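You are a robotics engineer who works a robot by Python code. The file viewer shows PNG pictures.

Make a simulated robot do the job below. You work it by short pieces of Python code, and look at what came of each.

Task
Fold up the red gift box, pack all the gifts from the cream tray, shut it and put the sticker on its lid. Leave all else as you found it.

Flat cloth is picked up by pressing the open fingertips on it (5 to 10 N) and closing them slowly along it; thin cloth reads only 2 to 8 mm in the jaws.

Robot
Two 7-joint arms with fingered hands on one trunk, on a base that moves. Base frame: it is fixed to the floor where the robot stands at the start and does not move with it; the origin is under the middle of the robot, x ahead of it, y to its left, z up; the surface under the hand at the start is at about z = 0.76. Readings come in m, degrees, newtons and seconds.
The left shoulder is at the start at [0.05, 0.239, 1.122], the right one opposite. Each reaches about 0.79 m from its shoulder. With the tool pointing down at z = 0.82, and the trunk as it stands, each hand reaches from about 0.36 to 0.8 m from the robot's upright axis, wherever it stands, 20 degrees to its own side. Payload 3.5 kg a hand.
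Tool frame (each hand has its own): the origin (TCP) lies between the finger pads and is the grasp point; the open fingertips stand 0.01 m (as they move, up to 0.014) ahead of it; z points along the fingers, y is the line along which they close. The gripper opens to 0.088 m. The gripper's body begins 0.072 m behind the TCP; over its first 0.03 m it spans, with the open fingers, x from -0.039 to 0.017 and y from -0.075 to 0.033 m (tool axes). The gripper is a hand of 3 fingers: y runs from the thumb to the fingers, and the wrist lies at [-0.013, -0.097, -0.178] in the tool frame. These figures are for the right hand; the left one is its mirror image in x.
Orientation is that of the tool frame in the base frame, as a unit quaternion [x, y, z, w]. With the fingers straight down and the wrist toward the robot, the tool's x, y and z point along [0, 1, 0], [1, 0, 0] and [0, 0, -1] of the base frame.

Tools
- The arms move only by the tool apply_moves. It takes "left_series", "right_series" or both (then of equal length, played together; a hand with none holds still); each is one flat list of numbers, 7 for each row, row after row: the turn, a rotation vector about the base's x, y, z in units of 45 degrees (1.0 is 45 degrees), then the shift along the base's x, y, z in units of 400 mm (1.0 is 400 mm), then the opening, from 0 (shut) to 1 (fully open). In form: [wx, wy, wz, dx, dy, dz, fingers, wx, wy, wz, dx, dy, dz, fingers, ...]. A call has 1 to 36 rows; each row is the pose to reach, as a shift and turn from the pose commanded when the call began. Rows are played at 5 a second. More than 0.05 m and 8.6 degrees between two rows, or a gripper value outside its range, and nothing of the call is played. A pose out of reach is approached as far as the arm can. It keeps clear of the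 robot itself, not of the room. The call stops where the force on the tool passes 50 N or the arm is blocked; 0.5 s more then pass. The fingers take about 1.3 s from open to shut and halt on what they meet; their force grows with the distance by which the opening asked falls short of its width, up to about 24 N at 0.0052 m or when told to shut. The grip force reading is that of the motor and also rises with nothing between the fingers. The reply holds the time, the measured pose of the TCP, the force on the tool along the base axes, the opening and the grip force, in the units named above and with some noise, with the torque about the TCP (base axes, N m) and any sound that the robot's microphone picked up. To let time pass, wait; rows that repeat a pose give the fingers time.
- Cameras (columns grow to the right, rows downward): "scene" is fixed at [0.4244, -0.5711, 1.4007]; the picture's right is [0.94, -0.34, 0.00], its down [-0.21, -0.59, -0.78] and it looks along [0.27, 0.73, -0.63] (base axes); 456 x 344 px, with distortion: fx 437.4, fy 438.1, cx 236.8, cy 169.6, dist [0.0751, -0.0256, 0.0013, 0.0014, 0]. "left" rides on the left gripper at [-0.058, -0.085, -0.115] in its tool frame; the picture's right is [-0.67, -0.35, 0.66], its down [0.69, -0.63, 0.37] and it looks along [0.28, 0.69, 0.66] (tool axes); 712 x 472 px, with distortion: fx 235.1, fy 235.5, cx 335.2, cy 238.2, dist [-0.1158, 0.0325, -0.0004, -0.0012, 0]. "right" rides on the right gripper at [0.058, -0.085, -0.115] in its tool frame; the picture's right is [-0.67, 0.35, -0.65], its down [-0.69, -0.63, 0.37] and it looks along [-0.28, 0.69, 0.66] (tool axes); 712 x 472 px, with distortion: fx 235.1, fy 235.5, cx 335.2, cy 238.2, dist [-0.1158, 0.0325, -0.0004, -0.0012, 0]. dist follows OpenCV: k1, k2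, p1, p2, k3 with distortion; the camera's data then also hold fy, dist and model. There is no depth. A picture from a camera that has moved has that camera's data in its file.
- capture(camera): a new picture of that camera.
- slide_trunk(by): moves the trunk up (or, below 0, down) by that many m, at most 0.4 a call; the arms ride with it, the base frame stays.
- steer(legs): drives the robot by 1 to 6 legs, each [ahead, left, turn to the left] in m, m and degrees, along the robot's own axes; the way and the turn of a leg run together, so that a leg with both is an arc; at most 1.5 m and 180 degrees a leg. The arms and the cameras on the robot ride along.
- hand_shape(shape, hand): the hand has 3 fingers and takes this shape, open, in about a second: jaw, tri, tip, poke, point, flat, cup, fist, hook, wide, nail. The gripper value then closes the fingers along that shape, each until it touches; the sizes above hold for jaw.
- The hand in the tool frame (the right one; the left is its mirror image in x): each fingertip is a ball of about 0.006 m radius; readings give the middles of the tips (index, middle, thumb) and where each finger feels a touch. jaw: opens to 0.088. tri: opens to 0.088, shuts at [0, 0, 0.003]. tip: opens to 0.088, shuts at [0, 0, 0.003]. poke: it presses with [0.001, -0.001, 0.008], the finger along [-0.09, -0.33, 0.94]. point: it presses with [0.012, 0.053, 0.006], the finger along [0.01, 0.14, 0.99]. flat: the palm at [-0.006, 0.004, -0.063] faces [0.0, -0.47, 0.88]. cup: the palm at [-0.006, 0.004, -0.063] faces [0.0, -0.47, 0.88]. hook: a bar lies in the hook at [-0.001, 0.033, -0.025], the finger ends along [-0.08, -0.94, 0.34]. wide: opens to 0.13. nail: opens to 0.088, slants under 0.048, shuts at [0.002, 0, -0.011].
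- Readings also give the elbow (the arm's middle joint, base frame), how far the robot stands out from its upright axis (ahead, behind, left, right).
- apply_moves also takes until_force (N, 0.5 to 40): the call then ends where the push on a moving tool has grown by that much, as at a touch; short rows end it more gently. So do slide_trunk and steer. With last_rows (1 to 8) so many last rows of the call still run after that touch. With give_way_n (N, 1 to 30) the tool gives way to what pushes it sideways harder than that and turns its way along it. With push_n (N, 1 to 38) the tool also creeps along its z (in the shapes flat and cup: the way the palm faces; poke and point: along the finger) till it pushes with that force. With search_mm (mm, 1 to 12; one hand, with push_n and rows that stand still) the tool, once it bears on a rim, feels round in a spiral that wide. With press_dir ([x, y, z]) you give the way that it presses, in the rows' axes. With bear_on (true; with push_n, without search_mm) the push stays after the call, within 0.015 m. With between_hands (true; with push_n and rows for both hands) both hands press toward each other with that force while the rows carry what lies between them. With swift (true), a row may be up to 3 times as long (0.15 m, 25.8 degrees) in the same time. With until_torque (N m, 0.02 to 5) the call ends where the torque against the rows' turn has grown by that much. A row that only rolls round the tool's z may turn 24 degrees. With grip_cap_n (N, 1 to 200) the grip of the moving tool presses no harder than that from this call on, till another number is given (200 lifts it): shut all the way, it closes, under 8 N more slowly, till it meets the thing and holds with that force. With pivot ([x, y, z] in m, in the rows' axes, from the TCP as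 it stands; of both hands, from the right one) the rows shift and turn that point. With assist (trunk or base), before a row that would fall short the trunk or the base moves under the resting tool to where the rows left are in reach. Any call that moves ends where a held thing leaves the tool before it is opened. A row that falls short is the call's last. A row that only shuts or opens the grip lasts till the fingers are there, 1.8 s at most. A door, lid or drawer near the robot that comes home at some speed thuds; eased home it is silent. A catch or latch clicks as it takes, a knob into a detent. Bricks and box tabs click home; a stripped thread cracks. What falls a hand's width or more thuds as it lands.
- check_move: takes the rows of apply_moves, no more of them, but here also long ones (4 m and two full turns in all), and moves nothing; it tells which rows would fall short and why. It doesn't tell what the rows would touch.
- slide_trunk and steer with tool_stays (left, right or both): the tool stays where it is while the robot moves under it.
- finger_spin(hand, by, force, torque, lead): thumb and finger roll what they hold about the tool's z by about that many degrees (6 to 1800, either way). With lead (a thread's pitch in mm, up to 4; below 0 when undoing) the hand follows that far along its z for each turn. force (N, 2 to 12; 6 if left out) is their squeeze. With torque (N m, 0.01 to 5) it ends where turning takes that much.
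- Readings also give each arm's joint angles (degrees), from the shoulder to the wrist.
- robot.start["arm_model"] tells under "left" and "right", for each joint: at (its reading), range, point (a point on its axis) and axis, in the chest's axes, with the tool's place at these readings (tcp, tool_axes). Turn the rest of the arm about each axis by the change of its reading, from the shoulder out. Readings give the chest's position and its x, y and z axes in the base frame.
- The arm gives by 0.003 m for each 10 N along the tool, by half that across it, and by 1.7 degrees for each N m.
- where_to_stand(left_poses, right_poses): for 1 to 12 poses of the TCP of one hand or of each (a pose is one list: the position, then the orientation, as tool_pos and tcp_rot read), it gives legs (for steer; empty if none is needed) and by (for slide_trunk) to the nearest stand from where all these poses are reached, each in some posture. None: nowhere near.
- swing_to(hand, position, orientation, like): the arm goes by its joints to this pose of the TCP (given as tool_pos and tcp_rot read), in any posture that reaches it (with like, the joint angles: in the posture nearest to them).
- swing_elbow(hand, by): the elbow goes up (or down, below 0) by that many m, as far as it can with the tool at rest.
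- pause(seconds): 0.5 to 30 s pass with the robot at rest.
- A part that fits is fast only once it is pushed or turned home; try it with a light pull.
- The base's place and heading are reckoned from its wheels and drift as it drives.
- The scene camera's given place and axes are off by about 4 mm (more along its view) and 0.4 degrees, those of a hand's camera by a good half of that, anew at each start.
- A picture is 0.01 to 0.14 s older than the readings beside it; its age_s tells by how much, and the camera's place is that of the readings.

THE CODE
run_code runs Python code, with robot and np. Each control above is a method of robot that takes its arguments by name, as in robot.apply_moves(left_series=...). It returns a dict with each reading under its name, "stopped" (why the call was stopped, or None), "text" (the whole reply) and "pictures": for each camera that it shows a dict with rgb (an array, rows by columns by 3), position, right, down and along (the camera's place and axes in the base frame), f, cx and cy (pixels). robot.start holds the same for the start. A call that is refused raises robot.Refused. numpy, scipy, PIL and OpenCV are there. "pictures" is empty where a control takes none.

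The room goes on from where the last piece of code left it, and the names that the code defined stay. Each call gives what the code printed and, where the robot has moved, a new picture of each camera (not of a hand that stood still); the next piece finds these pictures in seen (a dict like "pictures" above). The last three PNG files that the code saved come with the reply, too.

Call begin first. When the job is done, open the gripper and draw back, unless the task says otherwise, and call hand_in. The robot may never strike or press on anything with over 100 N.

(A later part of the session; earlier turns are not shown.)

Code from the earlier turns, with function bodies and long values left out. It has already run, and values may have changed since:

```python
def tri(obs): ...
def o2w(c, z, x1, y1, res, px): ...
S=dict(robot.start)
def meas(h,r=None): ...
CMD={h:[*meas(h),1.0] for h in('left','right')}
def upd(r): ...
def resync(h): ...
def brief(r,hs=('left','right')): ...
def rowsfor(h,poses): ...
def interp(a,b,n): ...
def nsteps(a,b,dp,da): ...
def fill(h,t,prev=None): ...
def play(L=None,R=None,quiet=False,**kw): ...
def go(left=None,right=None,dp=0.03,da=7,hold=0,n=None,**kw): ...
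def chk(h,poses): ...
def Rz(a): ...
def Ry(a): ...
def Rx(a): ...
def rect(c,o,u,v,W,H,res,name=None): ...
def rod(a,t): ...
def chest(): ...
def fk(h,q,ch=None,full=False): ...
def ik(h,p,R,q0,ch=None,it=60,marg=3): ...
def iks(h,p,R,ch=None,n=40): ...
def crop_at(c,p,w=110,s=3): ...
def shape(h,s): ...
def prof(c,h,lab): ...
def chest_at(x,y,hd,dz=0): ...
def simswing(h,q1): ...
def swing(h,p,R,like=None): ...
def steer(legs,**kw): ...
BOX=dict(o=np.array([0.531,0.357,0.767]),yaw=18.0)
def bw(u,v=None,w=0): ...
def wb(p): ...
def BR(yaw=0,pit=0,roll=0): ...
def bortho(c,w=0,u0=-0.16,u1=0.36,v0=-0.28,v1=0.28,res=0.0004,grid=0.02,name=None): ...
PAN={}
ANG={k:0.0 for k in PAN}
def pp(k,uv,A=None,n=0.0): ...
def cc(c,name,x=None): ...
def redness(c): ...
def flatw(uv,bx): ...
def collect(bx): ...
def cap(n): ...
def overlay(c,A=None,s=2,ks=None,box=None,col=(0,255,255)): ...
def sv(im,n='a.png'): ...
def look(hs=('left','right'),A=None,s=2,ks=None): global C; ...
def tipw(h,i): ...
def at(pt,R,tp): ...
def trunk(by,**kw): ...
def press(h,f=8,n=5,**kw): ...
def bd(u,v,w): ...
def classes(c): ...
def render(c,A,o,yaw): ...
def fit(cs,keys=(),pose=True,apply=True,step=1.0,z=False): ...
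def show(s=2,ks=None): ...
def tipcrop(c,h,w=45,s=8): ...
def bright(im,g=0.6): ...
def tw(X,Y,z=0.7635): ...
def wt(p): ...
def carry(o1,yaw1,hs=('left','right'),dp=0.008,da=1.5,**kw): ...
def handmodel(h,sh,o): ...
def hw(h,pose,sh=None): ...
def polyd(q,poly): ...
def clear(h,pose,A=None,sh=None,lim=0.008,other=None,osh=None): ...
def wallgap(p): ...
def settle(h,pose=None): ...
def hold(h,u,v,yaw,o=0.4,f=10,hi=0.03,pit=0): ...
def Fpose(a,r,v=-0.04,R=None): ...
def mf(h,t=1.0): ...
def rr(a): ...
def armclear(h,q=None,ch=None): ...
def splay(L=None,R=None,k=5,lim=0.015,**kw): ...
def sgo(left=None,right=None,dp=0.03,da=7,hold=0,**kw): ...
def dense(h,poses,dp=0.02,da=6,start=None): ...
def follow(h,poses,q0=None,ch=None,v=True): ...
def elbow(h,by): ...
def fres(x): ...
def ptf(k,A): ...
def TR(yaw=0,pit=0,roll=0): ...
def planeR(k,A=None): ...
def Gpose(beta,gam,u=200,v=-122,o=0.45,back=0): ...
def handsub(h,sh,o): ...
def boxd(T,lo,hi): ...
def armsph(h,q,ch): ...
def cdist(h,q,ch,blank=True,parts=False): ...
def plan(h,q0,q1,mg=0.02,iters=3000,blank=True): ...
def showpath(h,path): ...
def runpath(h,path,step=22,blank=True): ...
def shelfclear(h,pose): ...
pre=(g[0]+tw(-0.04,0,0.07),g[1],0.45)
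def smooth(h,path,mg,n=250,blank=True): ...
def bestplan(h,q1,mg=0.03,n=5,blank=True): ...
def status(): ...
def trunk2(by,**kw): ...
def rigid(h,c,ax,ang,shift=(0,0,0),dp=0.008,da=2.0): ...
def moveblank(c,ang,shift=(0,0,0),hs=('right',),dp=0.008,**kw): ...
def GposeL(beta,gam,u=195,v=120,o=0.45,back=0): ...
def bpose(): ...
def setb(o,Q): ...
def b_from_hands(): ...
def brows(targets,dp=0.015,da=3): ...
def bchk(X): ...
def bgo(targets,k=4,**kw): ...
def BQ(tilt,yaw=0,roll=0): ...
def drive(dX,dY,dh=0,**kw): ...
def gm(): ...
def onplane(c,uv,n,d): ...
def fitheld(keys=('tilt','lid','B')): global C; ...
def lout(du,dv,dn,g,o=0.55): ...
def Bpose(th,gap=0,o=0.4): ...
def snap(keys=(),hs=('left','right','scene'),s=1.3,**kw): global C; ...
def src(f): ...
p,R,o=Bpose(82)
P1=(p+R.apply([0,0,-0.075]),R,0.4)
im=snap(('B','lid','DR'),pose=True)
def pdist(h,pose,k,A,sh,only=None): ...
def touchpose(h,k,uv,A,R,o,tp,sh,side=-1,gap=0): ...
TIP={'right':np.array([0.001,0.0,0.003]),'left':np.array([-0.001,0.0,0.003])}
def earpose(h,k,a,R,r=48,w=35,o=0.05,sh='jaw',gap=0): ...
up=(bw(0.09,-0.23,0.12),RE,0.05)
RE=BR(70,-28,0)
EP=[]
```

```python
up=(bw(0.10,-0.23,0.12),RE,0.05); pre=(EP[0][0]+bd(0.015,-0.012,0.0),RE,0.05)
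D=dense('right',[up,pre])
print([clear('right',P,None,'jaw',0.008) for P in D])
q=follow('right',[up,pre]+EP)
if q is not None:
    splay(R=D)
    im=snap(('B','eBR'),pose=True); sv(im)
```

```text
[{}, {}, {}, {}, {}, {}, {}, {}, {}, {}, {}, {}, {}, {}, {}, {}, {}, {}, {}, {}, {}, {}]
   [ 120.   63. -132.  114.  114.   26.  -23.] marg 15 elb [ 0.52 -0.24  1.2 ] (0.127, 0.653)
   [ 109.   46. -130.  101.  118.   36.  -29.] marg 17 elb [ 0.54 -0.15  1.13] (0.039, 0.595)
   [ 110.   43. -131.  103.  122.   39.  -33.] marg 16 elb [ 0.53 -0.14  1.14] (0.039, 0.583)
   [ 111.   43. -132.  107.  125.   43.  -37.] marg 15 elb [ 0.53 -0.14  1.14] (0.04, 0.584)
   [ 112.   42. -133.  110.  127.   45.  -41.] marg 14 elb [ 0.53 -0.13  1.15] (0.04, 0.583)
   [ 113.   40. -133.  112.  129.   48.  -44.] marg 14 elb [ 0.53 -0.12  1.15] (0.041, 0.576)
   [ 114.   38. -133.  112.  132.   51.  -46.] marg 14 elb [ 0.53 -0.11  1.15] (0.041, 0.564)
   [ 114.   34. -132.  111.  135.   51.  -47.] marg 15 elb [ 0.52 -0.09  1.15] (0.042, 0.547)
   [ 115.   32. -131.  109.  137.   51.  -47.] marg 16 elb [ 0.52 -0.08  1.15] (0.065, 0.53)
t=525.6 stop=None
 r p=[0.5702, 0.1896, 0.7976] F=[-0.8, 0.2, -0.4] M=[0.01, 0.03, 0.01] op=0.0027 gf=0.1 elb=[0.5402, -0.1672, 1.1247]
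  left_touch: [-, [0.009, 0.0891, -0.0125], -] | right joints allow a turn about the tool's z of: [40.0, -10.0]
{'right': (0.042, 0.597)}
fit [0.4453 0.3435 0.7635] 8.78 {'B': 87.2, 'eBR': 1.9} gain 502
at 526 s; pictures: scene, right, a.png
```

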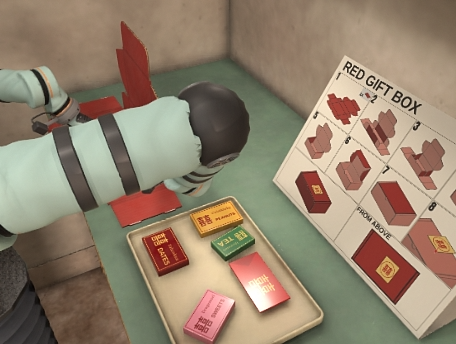

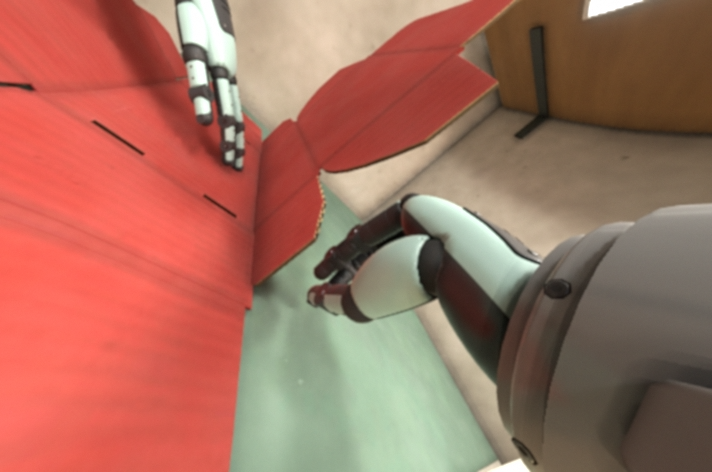

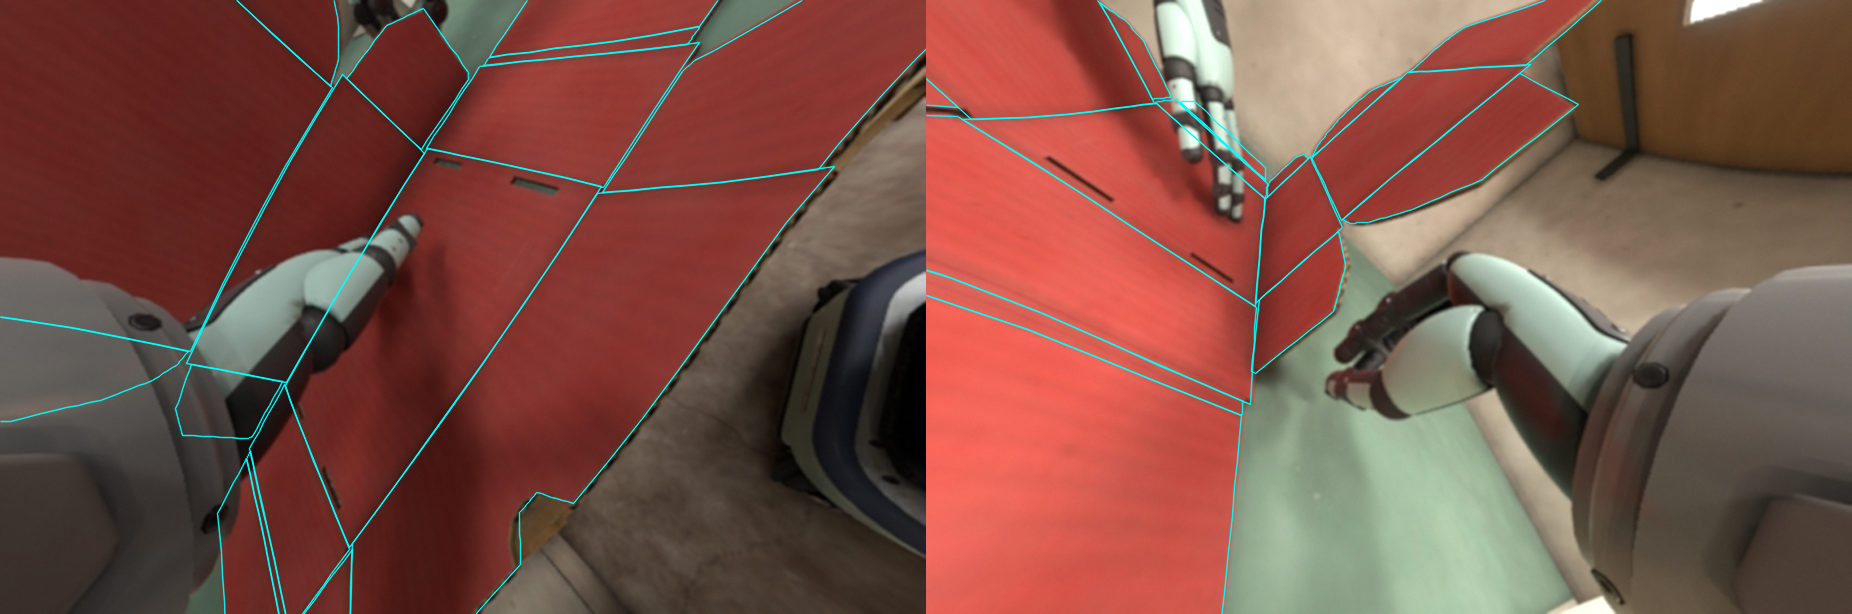

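```python
ANG['eBR']=0
EP=[]
for a in (0,15,30,45,60,75,90,105,120):
    Rr=Rz(BOX['yaw'])*Ry(np.interp(a,[0,60,120],[14,12,4]))*Rz(-BOX['yaw'])*RE
    P=earpose('right','eBR',a,Rr,r=np.interp(a,[0,60,120],[52,50,46]),w=22); EP.append(P); A=dict(ANG,eBR=a)
    print(a,wb(P[0]).round(3),pdist('right',P,'eBR',A,'jaw')[1:],clear('right',P,A,'jaw',lim=0.02,other=CMD['left'],osh='flat'))
q=follow('right',EP)
```

```text
0 [ 0.085 -0.16   0.024] ('thumb', array([  92.47300594, -173.04585571,   -8.039232  ])) {'eBR:thumb': 1, 'eBR:index': 6, 'eBR:middle': 19, 'SR:thumb': 15, 'table:thumb': 15, 'table:middle': 20}
15 [ 0.069 -0.16   0.025] ('index', array([  94.95118499, -149.71600608,   -7.04861649])) {'eBR:thumb': 3, 'eBR:index': 1, 'eBR:middle': 15, 'SR:thumb': 13, 'SR:middle': 19, 'sR:thumb': 18, 'DR:palm': 17, 'DR:index': 16, 'table:thumb': 16}
30 [ 0.057 -0.158  0.025] ('index', array([ 108.16924239, -142.61777945,   -8.04548124])) {'eBR:thumb': 7, 'eBR:index': 1, 'eBR:middle': 15, 'SR:thumb': 13, 'SR:middle': 18, 'sR:thumb': 19, 'DR:palm': 14, 'DR:index': 16, 'DR:middle': 18, 'table:thumb': 16}
45 [ 0.047 -0.155  0.026] ('index', array([ 108.20433025, -143.6389744 ,   -8.03955058])) {'eBR:thumb': 13, 'eBR:index': 1, 'eBR:middle': 14, 'SR:thumb': 14, 'SR:middle': 19, 'DR:palm': 15, 'DR:index': 20, 'DR:middle': 15, 'table:thumb': 17}
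60 [ 0.038 -0.15   0.026] ('index', array([ 108.23810793, -145.59178516,   -8.03450141])) {'eBR:thumb': 18, 'eBR:index': 1, 'eBR:middle': 12, 'SR:thumb': 14, 'SR:middle': 19, 'DR:palm': 14, 'DR:middle': 14, 'table:thumb': 17}
75 [ 0.03  -0.143  0.027] ('index', array([ 133.97063612, -144.39852011,   -9.02860618])) {'eBR:index': 2, 'eBR:middle': 10, 'SR:thumb': 14, 'DR:palm': 16, 'DR:middle': 18, 'table:thumb': 17}
90 [ 0.023 -0.133  0.027] ('index', array([ 134.18332019, -148.65958051,   -9.02493134])) {'eBR:index': 2, 'eBR:middle': 6, 'SR:thumb': 15, 'table:thumb': 18}
105 [ 0.019 -0.121  0.027] ('index', array([ 134.34339203, -153.29086644,   -8.81720837])) {'eBR:index': 2, 'eBR:middle': 3, 'SR:thumb': 15, 'table:thumb': 18}
120 [ 0.017 -0.108  0.027] ('middle', array([ 134.18628627, -143.9062764 ,   -9.02261413])) {'base:thumb': 15, 'eBR:index': 4, 'eBR:middle': 2, 'SR:thumb': 15, 'table:thumb': 18}
   [ 101.   49. -117.   98.  115.   18.  -12.] marg 30 elb [ 0.54 -0.18  1.1 ] (0.035, 0.583)
   [ 105.   48. -122.  102.  119.   23.  -18.] marg 25 elb [ 0.54 -0.17  1.11] (0.036, 0.583)
   [ 107.   47. -124.  105.  123.   27.  -22.] marg 23 elb [ 0.54 -0.16  1.12] (0.036, 0.581)
   [ 108.   46. -126.  106.  125.   30.  -25.] marg 21 elb [ 0.54 -0.15  1.13] (0.037, 0.578)
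   [ 109.   44. -127.  108.  127.   33.  -28.] marg 20 elb [ 0.54 -0.14  1.13] (0.037, 0.573)
   [ 111.   42. -129.  109.  130.   38.  -33.] marg 18 elb [ 0.53 -0.13  1.14] (0.037, 0.566)
   [ 112.   39. -130.  110.  132.   42.  -36.] marg 17 elb [ 0.53 -0.11  1.14] (0.037, 0.557)
   [ 113.   36. -130.  110.  135.   45.  -40.] marg 17 elb [ 0.53 -0.1   1.14] (0.037, 0.544)
   [ 114.   33. -130.  109.  137.   47.  -42.] marg 17 elb [ 0.52 -0.08  1.14] (0.06, 0.531)
at 526 s; pictures: none, as the robot has not moved
```

```python
D=dense('right',EP,dp=0.007,da=4)
splay(R=D+[D[-1]]*2,k=8); print(mf('right'))
ANG['eBR']=118
im=snap(('B','eBR'),pose=True); sv(im,'a.png')
back=(EP[-1][0]+bd(-0.005,-0.05,0.005),EP[-1][1],0.05)
sgo(right=back,dp=0.01)
ANG['eBR']=93
im=snap(('B','eBR'),pose=True); sv(im,'b.png')
```

```text
t=531.5 stop=None
 r p=[0.4798, 0.2396, 0.7928] F=[-0.5, -2.0, -0.5] M=[0.08, -0.01, -0.05] op=0.0045 gf=0.0 elb=[0.5213, -0.0838, 1.1447]
  left_touch: [-, [0.0103, 0.0903, -0.0146], -] | right_touch: [-, [-0.0119, 0.0395, -0.0232], -] | right joints allow a turn about the tool's z of: [30.0, -30.0]
{'right': (0.064, 0.533)}
[-0.4  -0.65  0.2 ]
fit [0.4438 0.3517 0.7635] 3.73 {'B': 90.0, 'eBR': 129.7} gain 34647
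t=535.4 stop=None
 r p=[0.4786, 0.1909, 0.7976] F=[0.1, -0.2, -0.1] M=[0.08, 0.02, -0.03] op=0.0046 gf=0.0 elb=[0.5295, -0.1299, 1.1485]
  left_touch: [-, [0.0093, 0.0882, -0.0122], -] | right joints allow a turn about the tool's z of: [40.0, -30.0]
{'right': (0.045, 0.582)}
fit [0.4428 0.3539 0.7635] 4.74 {'B': 88.3, 'eBR': 83.5} gain 4714
at 535 s; pictures: scene, right, a.png, b.png
```

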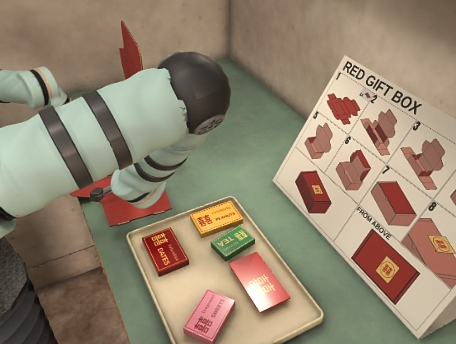

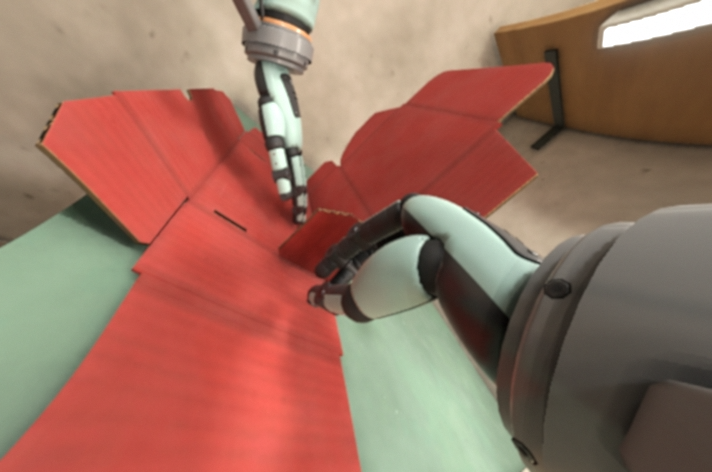

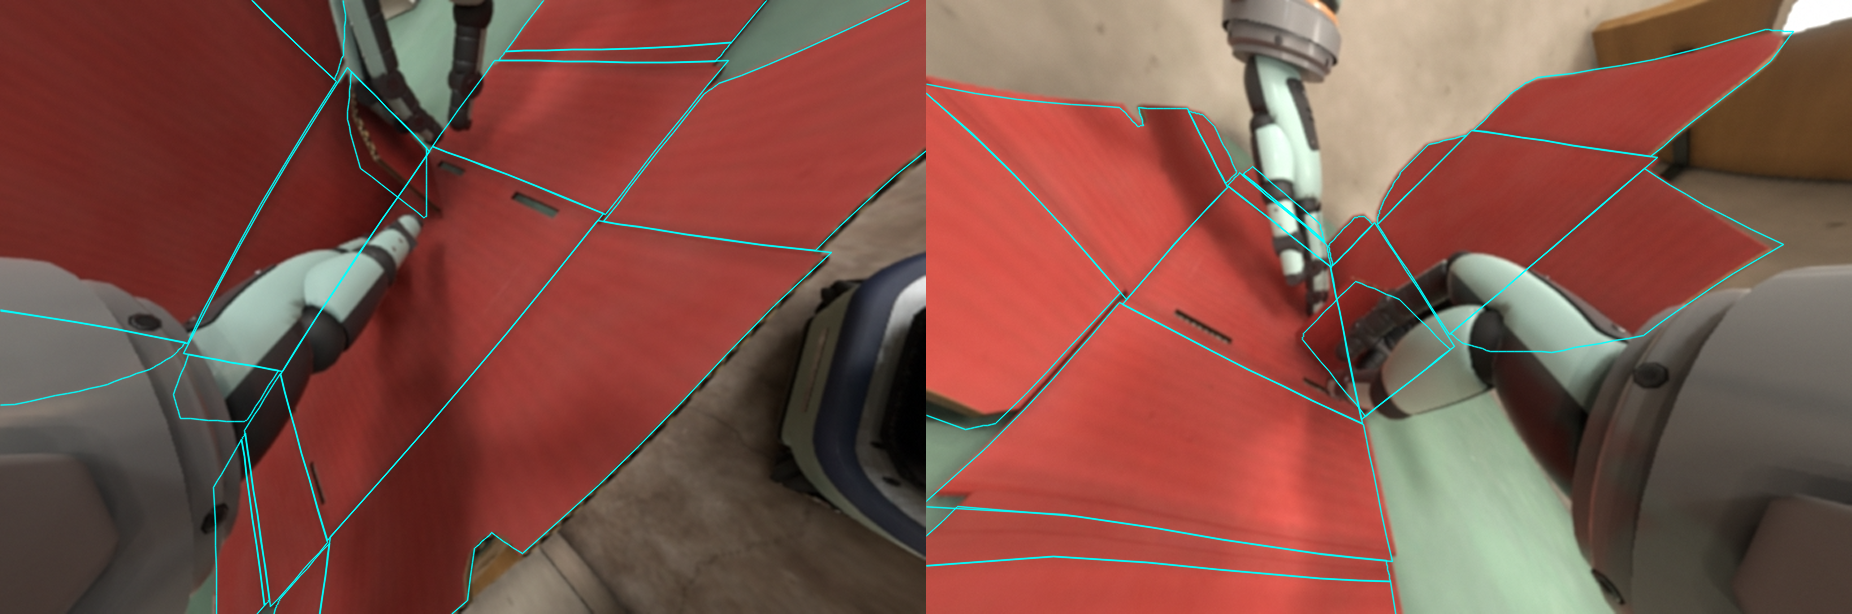

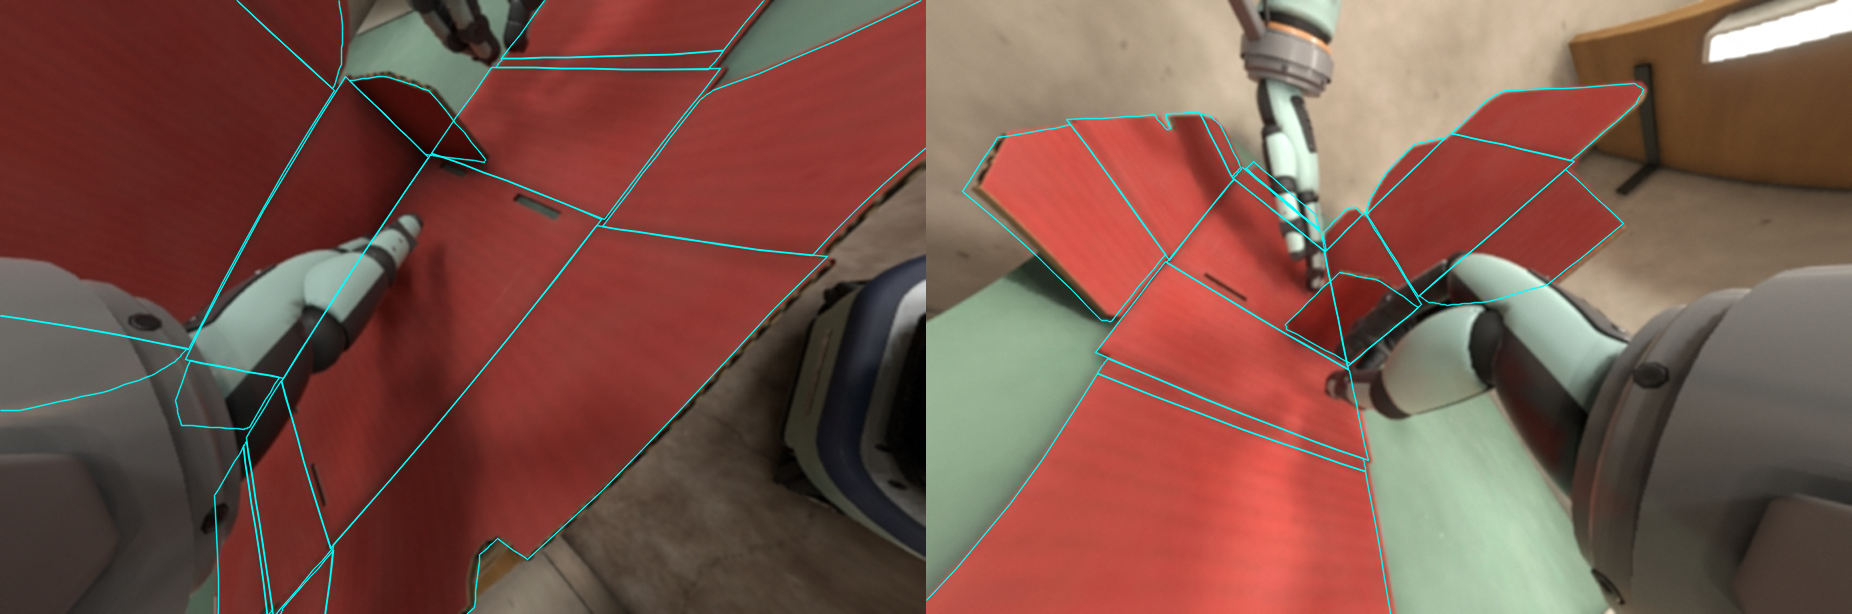

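```python
ANG['F']=27
im=snap(('B','eBR','F'),pose=True)
resync('left'); press('left',20,n=4,press_dir=[0,0,-1])
RE=BR(78,-28,0)
EP=[]
for a in (84,96,108,120,133):
    P=earpose('right','eBR',a,RE,r=48,w=22); EP.append(P); A=dict(ANG,eBR=a)
    print(a,wb(P[0]).round(3),pdist('right',P,'eBR',A,'jaw')[1:],clear('right',P,A,'jaw',lim=0.015,other=CMD['left'],osh='flat'))
q=follow('right',EP,v=False)
D=dense('right',EP,dp=0.007,da=4)
Fs=[]
for i in range(0,len(D),3):
    r=splay(R=D[i:i+3],quiet=True); Fs.append(S['right_wrist_force'])
print(Fs); print(mf('right',2))
ANG['eBR']=128
im=snap(('B','eBR'),pose=True); sv(im,'a.png')
back=(EP[-1][0]+bd(-0.02,-0.06,0.005),EP[-1][1],0.05)
sgo(right=back,dp=0.01)
ANG['eBR']=93
im=snap(('B','eBR'),pose=True); sv(im,'b.png')
```

```text
fit [0.4423 0.3544 0.7635] 4.81 {'B': 88.1, 'eBR': 82.6, 'F': 28.7} gain 475
t=536.3 stop=None
 l p=[0.3943, 0.334, 0.7565] F=[-2.7, 4.1, 16.8] M=[0.01, -1.54, 0.31] op=0.0805 gf=0.1 elb=[0.0669, 0.4959, 0.9272]
  left_touch: [-, [0.0088, 0.09, -0.0138], -] | left joints allow a turn about the tool's z of: [280.0, -60.0]
84 [ 0.025 -0.138  0.026] ('index', array([ 130.1290355 , -154.51610333,   -8.86879892])) {'eBR:index': 2, 'eBR:middle': 5, 'SR:thumb': 13}
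96 [ 0.02  -0.128  0.026] ('index', array([ 130.1290355 , -157.70628458,   -8.85927445])) {'eBR:index': 2, 'eBR:middle': 3, 'SR:thumb': 14}
108 [ 0.017 -0.117  0.026] ('middle', array([ 134.88570804, -146.97365223,   -9.02482808])) {'eBR:index': 4, 'eBR:middle': 2, 'SR:thumb': 14}
120 [ 0.015 -0.107  0.026] ('middle', array([ 134.88570804, -150.34617754,   -8.94915313])) {'base:thumb': 14, 'eBR:index': 6, 'eBR:middle': 2, 'SR:thumb': 14, 'other:index-thumb': 23}
133 [ 0.017 -0.095  0.026] ('middle', array([ 130.5755707 , -153.96472355,   -8.85662132])) {'base:thumb': 14, 'eBR:index': 9, 'eBR:middle': 2, 'other:index-thumb': 17}
[[0.3, 0.1, 0.8], [0.5, -1.0, 0.4], [0.4, -1.1, -0.5], [-0.4, -1.5, 0.0], [-0.1, -1.2, -0.2]]
[-0.08 -0.9   0.6 ]
fit [0.4444 0.3519 0.7635] 3.85 {'B': 86.6, 'eBR': 130.7} gain 4133
t=546.6 stop=None
 r p=[0.4522, 0.2008, 0.7949] F=[-0.2, 0.3, 0.9] M=[-0.01, 0.01, -0.03] op=0.0043 gf=0.1 elb=[0.5309, -0.1176, 1.1395]
  left_touch: [-, [0.0094, 0.0883, -0.0132], -] | right joints allow a turn about the tool's z of: [180.0, -130.0]
{'right': (0.04, 0.569)}
fit [0.4439 0.3538 0.7635] 4.36 {'B': 86.0, 'eBR': 100.2} gain 2197
at 547 s; pictures: scene, right, a.png, b.png
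```

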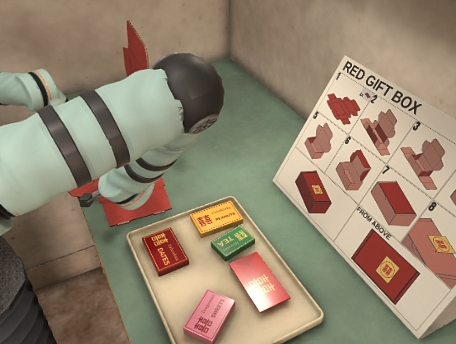

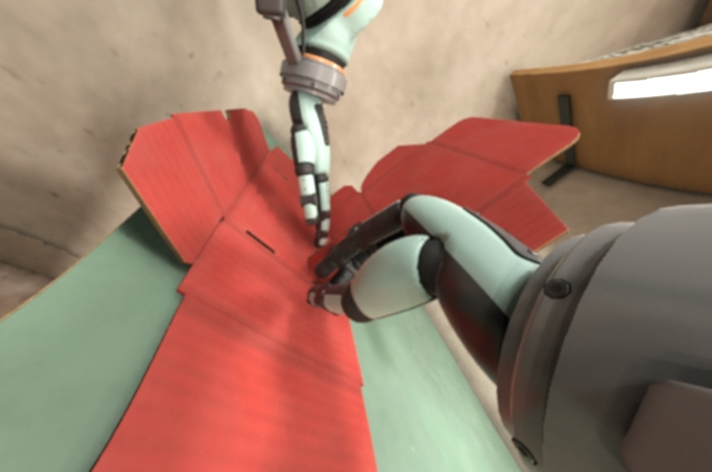

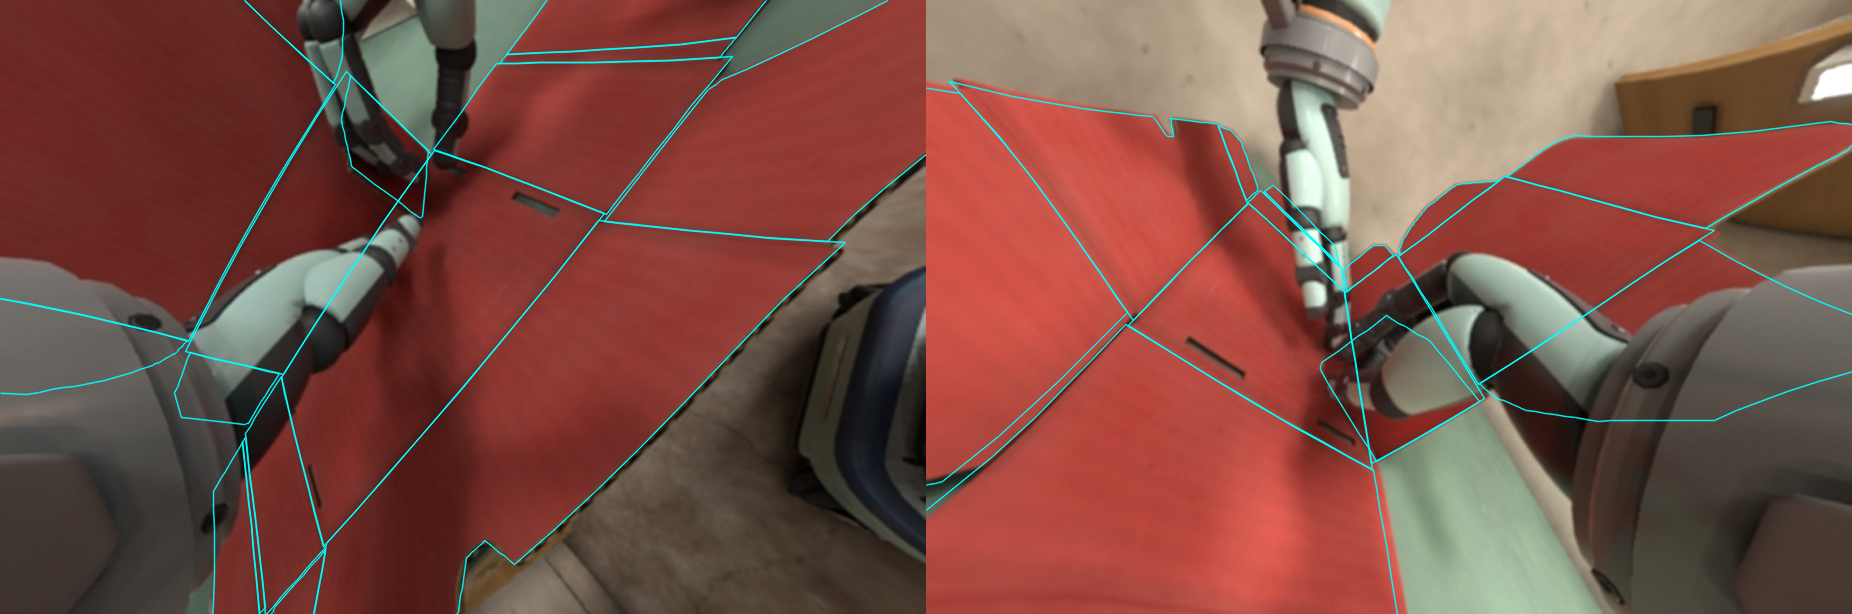

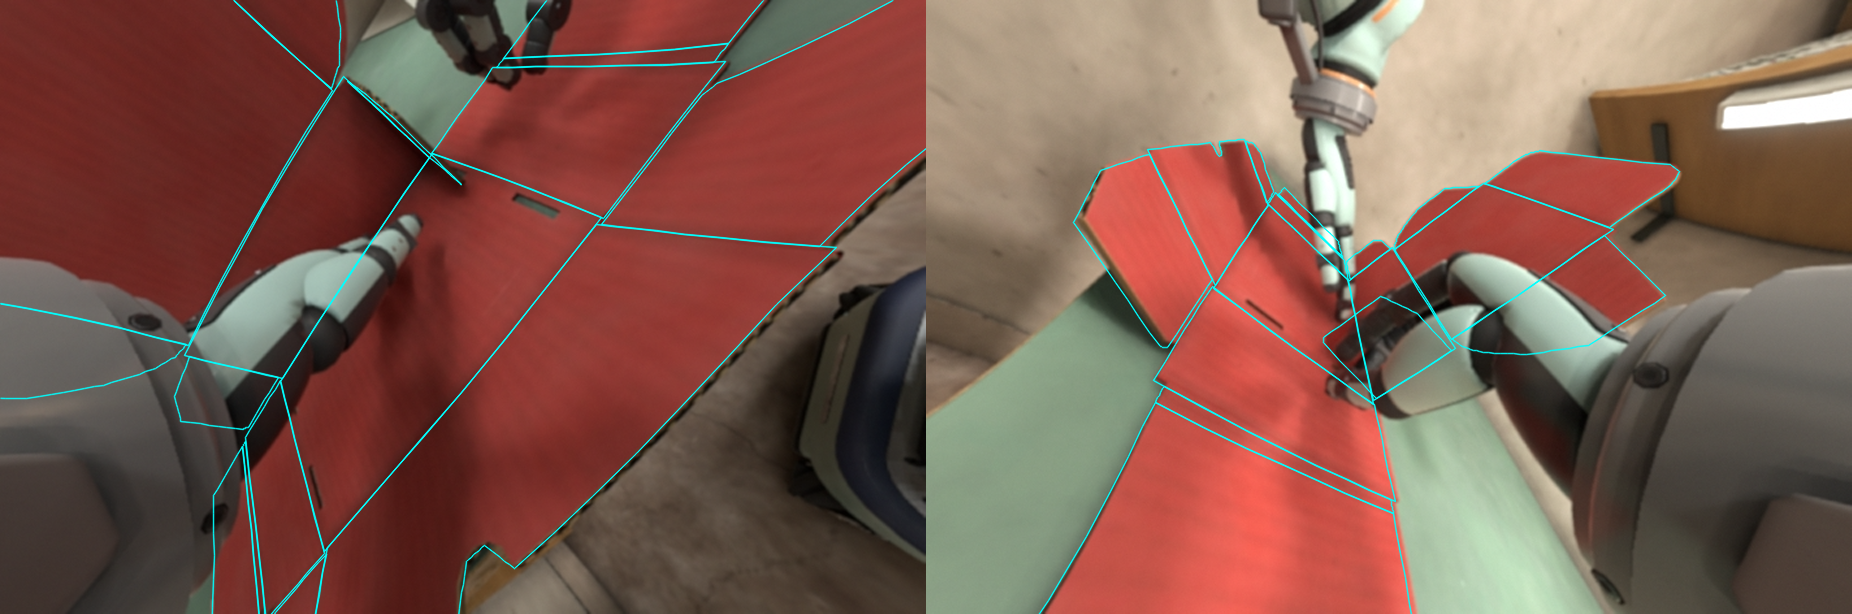

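```python
RN=BR(15,-26)
for yaw in (-20,-35,-50,-65):
    P=(bw(0.012,0.012,0.0085),BR(yaw),0.8)
    print('yaw',yaw,clear('left',P,dict(ANG,F=122),'jaw',lim=0.015))
    follow('left',[(bw(-0.03,0.02,0.05),BR(-15,8)),(bw(0.0,0.012,0.05),BR(yaw)),P])
P=(bw(0.012,0.012,0.0085),BR(-45),0.8)
for a in (25,45,60,80,100,122):
    Rr=BR(15,np.interp(a,[30,122],[-26,-26]))
    Q=Fpose(a,rr(a),-0.055,Rr); print(a,wb(Q[0]).round(3),clear('right',Q,dict(ANG,F=a),'nail',lim=0.012,other=P,osh='jaw'))
```

```text
yaw -20 {'base:thumb': 1, 'base:index': 0, 'base:middle': 0, 'F:thumb': -5, 'B:index': 4, 'B:middle': 0, 'table:thumb': 4, 'table:index': 3, 'table:middle': 3}
   [ 51.  62. -39. 114.  86. -83.  43.] marg 30 elb [0.08 0.51 0.98] (0.141, 0.067)
   [ 49.  58. -36. 111.  82. -74.  32.] marg 33 elb [0.09 0.5  0.96] (0.133, 0.076)
   [ 47.  53. -38. 105.  77. -70.  27.] marg 39 elb [0.09 0.49 0.93] (0.092, 0.09)
yaw -35 {'base:thumb': 1, 'base:index': 0, 'base:middle': 0, 'F:thumb': -1, 'B:index': 12, 'B:middle': 4, 'table:thumb': 4, 'table:index': 3, 'table:middle': 3}
   [ 51.  62. -39. 114.  86. -83.  43.] marg 30 elb [0.08 0.51 0.98] (0.141, 0.067)
   [ 50.  57. -35. 105.  95. -74.  10.] marg 39 elb [0.09 0.5  0.96] (0.133, 0.078)
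   [ 48.  53. -36. 100.  91. -71.   4.] marg 44 elb [0.1  0.49 0.93] (0.092, 0.092)
yaw -50 {'base:thumb': 1, 'base:index': 0, 'base:middle': 0, 'F:thumb': 6, 'B:middle': 11, 'table:thumb': 4, 'table:index': 3, 'table:middle': 3}
   [ 51.  62. -39. 114.  86. -83.  43.] marg 30 elb [0.08 0.51 0.98] (0.141, 0.067)
   [ 52.  55. -35.  99. 108. -79.  -9.] marg 45 elb [0.1  0.5  0.96] (0.133, 0.083)
   [ 50.  51. -36.  93. 104. -77. -15.] marg 51 elb [0.11 0.48 0.93] (0.092, 0.098)
yaw -65 {'base:thumb': 1, 'base:index': 0, 'base:middle': 0, 'F:thumb': 14, 'table:thumb': 4, 'table:index': 3, 'table:middle': 3}
   [ 51.  62. -39. 114.  86. -83.  43.] marg 30 elb [0.08 0.51 0.98] (0.141, 0.067)
   [ 55.  53. -35.  92. 119. -89. -24.] marg 45 elb [0.12 0.49 0.96] (0.133, 0.092)
   [ 54.  48. -36.  86. 115. -87. -29.] marg 49 elb [0.13 0.48 0.94] (0.092, 0.108)
25 [-0.1   -0.048  0.021] {'F:thumb': 0}
45 [-0.088 -0.048  0.039] {'F:thumb': 0}
60 [-0.076 -0.048  0.048] {'F:thumb': 1}
80 [-0.058 -0.048  0.058] {'F:thumb': 1, 'F:middle': 12}
100 [-0.038 -0.048  0.062] {'F:thumb': 2, 'F:middle': 11, 'other:index-palm': 30}
122 [-0.016 -0.048  0.057] {'F:thumb': 2, 'other:index-index': 18}
at 547 s; pictures: none, as the robot has not moved
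```

```python
resync('left'); p,R,o=CMD['left']
a=(p+[0,0,0.012],R,1.0); b=(p+bd(-0.01,0.02,0.06),R,1.0)
print(clear('left',b,None,'flat',0.02,other=CMD['right'],osh='jaw'),clear('left',b,None,'jaw',0.02))
go(left=a,dp=0.006,quiet=True); sgo(left=b,quiet=True)
shape('left','jaw')
im=snap(('B','eBR','F'),pose=True)
RH=BR(-65)
D=dense('left',[(bw(0.0,0.025,0.05),RH,0.8),(bw(0.012,0.025,0.03),RH,0.8)])
print([clear('left',P,None,'jaw',0.01,other=CMD['right'],osh='jaw') for P in D])
splay(L=D)
hold('left',0.012,0.025,-65,o=0.8,f=18,hi=0.015)
im=snap(('B','eBR','F'),pose=True); sv(im)
```

```text
{} {}
  !! off left [-0.0017  0.0008 -0.0097] 3.7
fit [0.4326 0.3527 0.7635] 3.88 {'B': 87.9, 'eBR': 111.4, 'F': 27.6} gain 41741
[{}, {}, {}, {}, {}, {}, {}, {}, {}, {}, {}, {}]
t=552.9 stop=None
 l p=[0.4404, 0.3781, 0.7926] F=[1.1, -0.6, 0.4] M=[0.03, 0.0, 0.0] op=0.0717 gf=0.0 elb=[0.1169, 0.4968, 0.9502]
  left joints allow a turn about the tool's z of: [210.0, -130.0]
{'left': (0.116, 0.089)}
t=556.5 stop=None
 l p=[0.4446, 0.3763, 0.773] F=[-1.9, 0.2, 17.9] M=[-0.28, -0.26, -0.05] op=0.0697 gf=0.1 elb=[0.1226, 0.4862, 0.9411]
  left_touch: [-, [0.0085, 0.0416, 0.009], [-0.003, -0.0464, 0.0076]] | left joints allow a turn about the tool's z of: [210.0, -180.0]
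fit [0.4332 0.3522 0.7635] 3.85 {'B': 87.3, 'eBR': 107.6, 'F': 31.4} gain 1531
at 557 s; pictures: scene, left, a.png
```

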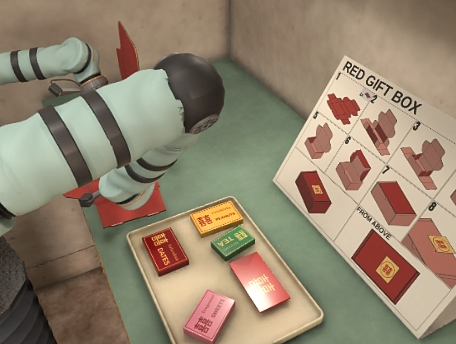

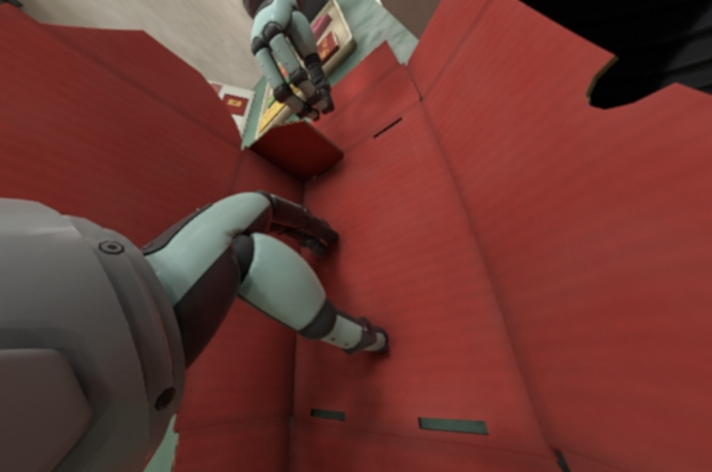

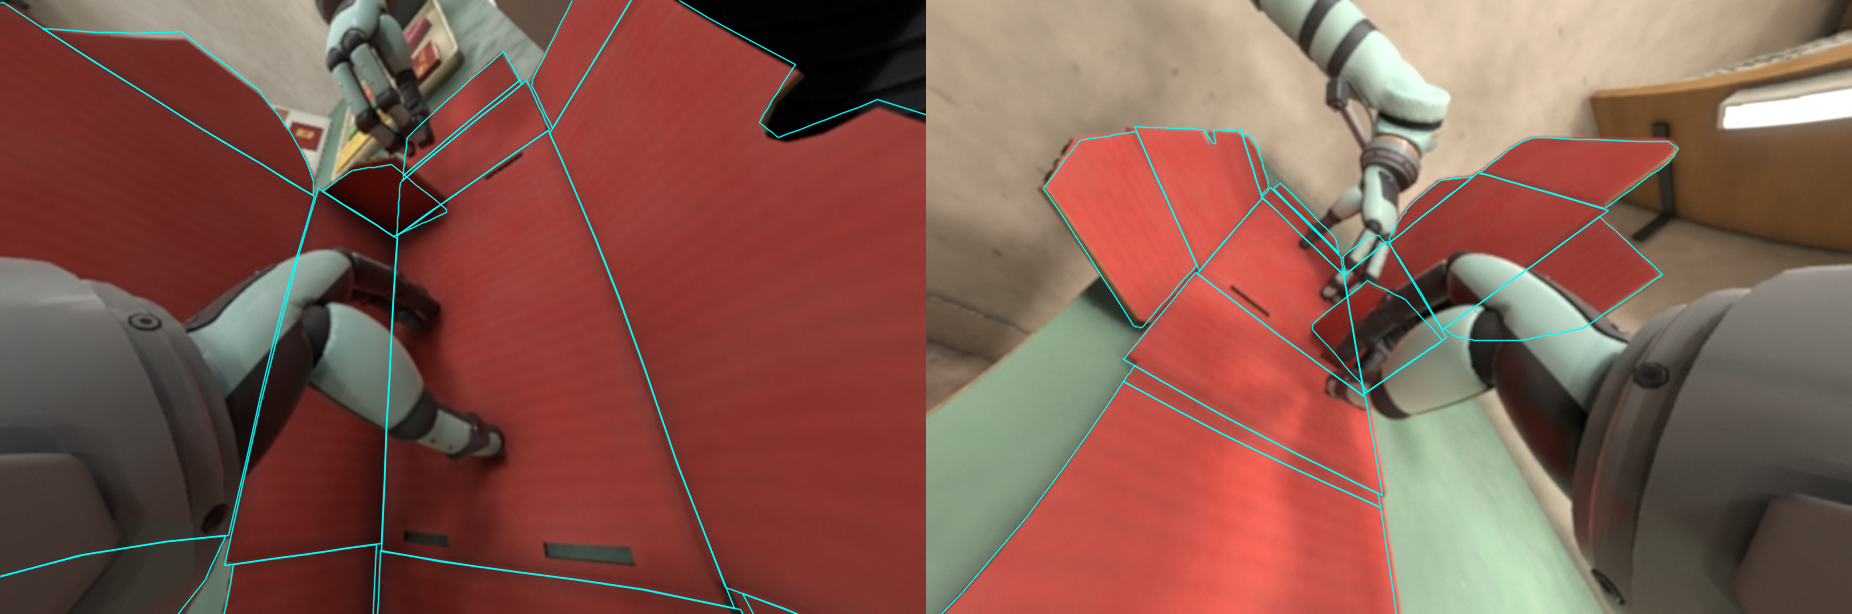

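```python
ANG.update(F=29.5,eBR=103)
RN=BR(18,-24)
F0=Fpose(26,63,-0.06,RN)
pre=(F0[0]+bd(-0.022,0,0.0),RN,0.5); pre2=(pre[0]+bd(-0.01,-0.01,0.05),RN,0.5)
w1=(bw(0.0,-0.19,0.09),BR(70,-26),0.05); w2=(bw(-0.08,-0.15,0.11),BR(40,-24),0.5)
for P in dense('right',[w1,w2,pre2,pre,F0]):
    c=clear('right',P,None,'nail',0.012,other=CMD['left'],osh='jaw')
    if c: print(wb(P[0]).round(3),c)
FP=[Fpose(a,rr(a),-0.06,RN) for a in (30,45,60,80,100,122)]
q=follow('right',[w1,w2,pre2,pre,F0]+FP)
print(cdist('right',q,chest(),False,True))
for m,q,pts in iks('right',pre[0],RN)[:8]: print(round(m),q.round(),wt(pts[3]).round(2),cdist('right',q,chest(),False,True))
```

```text
[-0.122 -0.051  0.021] {'F:middle': 4}
[-0.111 -0.051  0.021] {'F:thumb': 9, 'F:middle': 9}
[-0.1   -0.051  0.021] {'F:thumb': 4}
   [ 123.   44. -133.  133.  144.   62.  -60.] marg 11 elb [ 0.52 -0.13  1.2 ] (0.101, 0.597)
   [ 110.   22. -100.  134.  161.  126.  -99.] marg 3 elb [ 0.49 -0.03  1.12] (0.168, 0.515)
   [ 108.   -8.  -95.   98.  161.  147. -106.] marg 3 elb [0.39 0.07 1.07] (0.166, 0.385)
   [  99.  -10.  -99.   90.  158.  140. -104.] marg 6 elb [0.38 0.07 1.02] (0.123, 0.376)
   [  98.   -7.  -99.   91.  157.  137. -104.] marg 7 elb [0.4  0.06 1.02] (0.107, 0.378)
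   [  99.   -7.  -99.   91.  158.  137. -104.] marg 6 elb [0.4  0.06 1.02] (0.109, 0.378)
   [ 100.   -5.  -97.   93.  158.  137. -105.] marg 6 elb [0.41 0.05 1.03] (0.113, 0.379)
   [ 100.   -3.  -96.   94.  159.  136. -106.] marg 5 elb [0.42 0.05 1.04] (0.115, 0.38)
   [ 100.    0.  -95.   95.  159.  134. -107.] marg 5 elb [0.43 0.04 1.04] (0.116, 0.381)
   [  99.    3.  -93.   95.  160.  131. -108.] marg 4 elb [0.44 0.03 1.04] (0.112, 0.383)
   [  97.    5.  -93.   94.  160.  127. -108.] marg 4 elb [0.45 0.02 1.03] (0.103, 0.385)
{'unit': 0.04, 'wall': 0.335, 'floor': 0.805, 'base': 0.556, 'torso': 0.126}
13 [  95.  -10.  -97.   90.  149.  144. -112.] [0.39 0.   1.  ] {'unit': 0.013, 'wall': 0.326, 'floor': 0.77, 'base': 0.489, 'torso': 0.065}
11 [  55.  -12.  -75.   90.   30. -144.  141.] [ 0.32 -0.06  0.85] {'unit': 0.013, 'wall': 0.326, 'floor': 0.77, 'base': 0.485, 'torso': 0.038}
6 [  39.  -17.  -68.   90.   90.  127. -155.] [ 0.26 -0.07  0.82] {'unit': 0.013, 'wall': 0.326, 'floor': 0.752, 'base': 0.452, 'torso': -0.004}
6 [ 125.  -17. -112.   90. -157.  110.  -67.] [0.34 0.05 1.12] {'unit': 0.013, 'wall': 0.326, 'floor': 0.77, 'base': 0.489, 'torso': 0.05}
5 [  37.  -18.  -67.   90.   -4. -124.  112.] [ 0.25 -0.08  0.82] {'unit': 0.013, 'wall': 0.326, 'floor': 0.749, 'base': 0.449, 'torso': -0.014}
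5 [  36.  -18.  -66.   90.   -6. -123.  110.] [ 0.24 -0.08  0.82] {'unit': 0.013, 'wall': 0.326, 'floor': 0.748, 'base': 0.448, 'torso': -0.018}
4 [  36.  -19.  -66.   90.   -6. -123.  110.] [ 0.24 -0.08  0.82] {'unit': 0.013, 'wall': 0.326, 'floor': 0.748, 'base': 0.448, 'torso': -0.018}
4 [  73.   -9.  -85.   90.   63. -155.  168.] [ 0.37 -0.04  0.91] {'unit': 0.013, 'wall': 0.326, 'floor': 0.77, 'base': 0.489, 'torso': 0.058}
at 557 s; pictures: none, as the robot has not moved
```

```python
for yw,pt in ((40,-24),(50,-24),(50,-15)):
    RN=BR(yw,pt); print('---',yw,pt)
    F0=Fpose(26,64,-0.07,RN)
    pre=(F0[0]+bd(-0.022,0,0.0),RN,0.5); pre2=(pre[0]+bd(-0.01,-0.01,0.05),RN,0.5)
    w1=(bw(0.0,-0.19,0.09),BR(70,-26),0.05); w2=(bw(-0.08,-0.15,0.11),BR(60,-24),0.5)
    for P in dense('right',[w1,w2,pre2,pre,F0]):
        c=clear('right',P,None,'nail',0.008,other=CMD['left'],osh='jaw')
        if c: print(wb(P[0]).round(3),c)
    FP=[]
    for a in (30,45,60,80,100,122):
        Q=Fpose(a,rr(a),-0.07,RN); FP.append(Q); print(a,clear('right',Q,dict(ANG,F=a),'nail',0.008,other=CMD['left'],osh='jaw'))
    q=follow('right',[w1,w2,pre2,pre,F0]+FP[2::3])
```

```text
--- 40 -24
[-0.128 -0.051  0.021] {'F:middle': 4}
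[-0.106 -0.051  0.021] {'F:thumb': 4}
30 {'F:thumb': 0}
45 {'F:thumb': 0}
60 {'F:thumb': 0}
80 {'F:thumb': 1}
100 {'F:thumb': 1}
122 {'F:thumb': 2, 'other:index-index': 18}
   [ 123.   44. -133.  133.  144.   62.  -60.] marg 11 elb [ 0.52 -0.13  1.2 ] (0.101, 0.597)
   [  99.   35.  -96.  139.  161.   97. -106.] marg 3 elb [ 0.53 -0.11  1.08] (0.16, 0.539)
   [ 104.    1.  -96.  111.  159.  127. -105.] marg 5 elb [0.43 0.04 1.06] (0.157, 0.421)
   [  97.   -0. -101.  104.  156.  120. -102.] marg 8 elb [0.43 0.04 1.02] (0.112, 0.412)
   [  95.    3. -100.  104.  156.  116. -102.] marg 8 elb [0.44 0.02 1.02] (0.097, 0.414)
   [  97.    8.  -97.  107.  159.  113. -104.] marg 5 elb [0.46 0.01 1.03] (0.107, 0.416)
   [  93.   16.  -92.  105.  161.  103. -108.] marg 3 elb [ 0.49 -0.03  1.02] (0.102, 0.421)
--- 50 -24
[-0.132 -0.047  0.021] {'F:index': 6, 'F:middle': 4}
[-0.121 -0.047  0.021] {'F:middle': 8}
[-0.11  -0.047  0.021] {'F:thumb': 3}
30 {'F:thumb': 0}
45 {'F:thumb': 0}
60 {'F:thumb': 0}
80 {'F:thumb': 0}
100 {'F:thumb': 1}
122 {'F:thumb': 2, 'other:index-index': 17}
   [ 123.   44. -133.  133.  144.   62.  -60.] marg 11 elb [ 0.52 -0.13  1.2 ] (0.101, 0.597)
   [  99.   35.  -96.  139.  161.   97. -106.] marg 3 elb [ 0.53 -0.11  1.08] (0.16, 0.539)
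   [ 101.    6.  -96.  115.  159.  115. -106.] marg 5 elb [0.45 0.02 1.05] (0.151, 0.43)
   [  94.    4. -101.  108.  156.  108. -103.] marg 8 elb [0.45 0.02 1.01] (0.104, 0.421)
   [  93.    7. -100.  107.  156.  104. -103.] marg 8 elb [0.46 0.   1.01] (0.091, 0.423)
   [  95.   12.  -96.  110.  160.  101. -105.] marg 4 elb [ 0.48 -0.01  1.03] (0.103, 0.425)
   [  86.   20.  -86.  107.  161.   91. -115.] marg 3 elb [ 0.5  -0.06  0.99] (0.102, 0.43)
--- 50 -15
[-0.132 -0.047  0.016] {'F:index': 0, 'F:middle': 1}
[-0.121 -0.047  0.016] {'F:index': 5, 'F:middle': 6}
[-0.11  -0.047  0.016] {'F:thumb': 2}
30 {'F:thumb': 0}
45 {'F:thumb': 0}
60 {'F:thumb': 0}
80 {'F:thumb': 0}
100 {'F:thumb': 1, 'other:index-index': 30}
122 {'F:thumb': 2, 'other:index-index': 10}
   [ 123.   44. -133.  133.  144.   62.  -60.] marg 11 elb [ 0.52 -0.13  1.2 ] (0.101, 0.597)
   [  99.   35.  -96.  139.  161.   97. -106.] marg 3 elb [ 0.53 -0.11  1.08] (0.16, 0.539)
   [  89.    7.  -85.  113.  161.  115. -123.] marg 3 elb [ 0.46 -0.    0.99] (0.127, 0.419)
   [  82.    6.  -88.  106.  158.  106. -120.] marg 6 elb [ 0.45 -0.01  0.96] (0.085, 0.41)
   [  81.    9.  -87.  105.  160.  103. -121.] marg 4 elb [ 0.46 -0.02  0.96] (0.084, 0.412)
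   [  79.   12.  -80.  107.  161.  103. -129.] marg 3 elb [ 0.47 -0.04  0.95] (0.089, 0.414)
   [  68.   14.  -66.  104.  161.   96. -144.] marg 3 elb [ 0.46 -0.07  0.91] (0.047, 0.418)
at 557 s; pictures: none, as the robot has not moved
```

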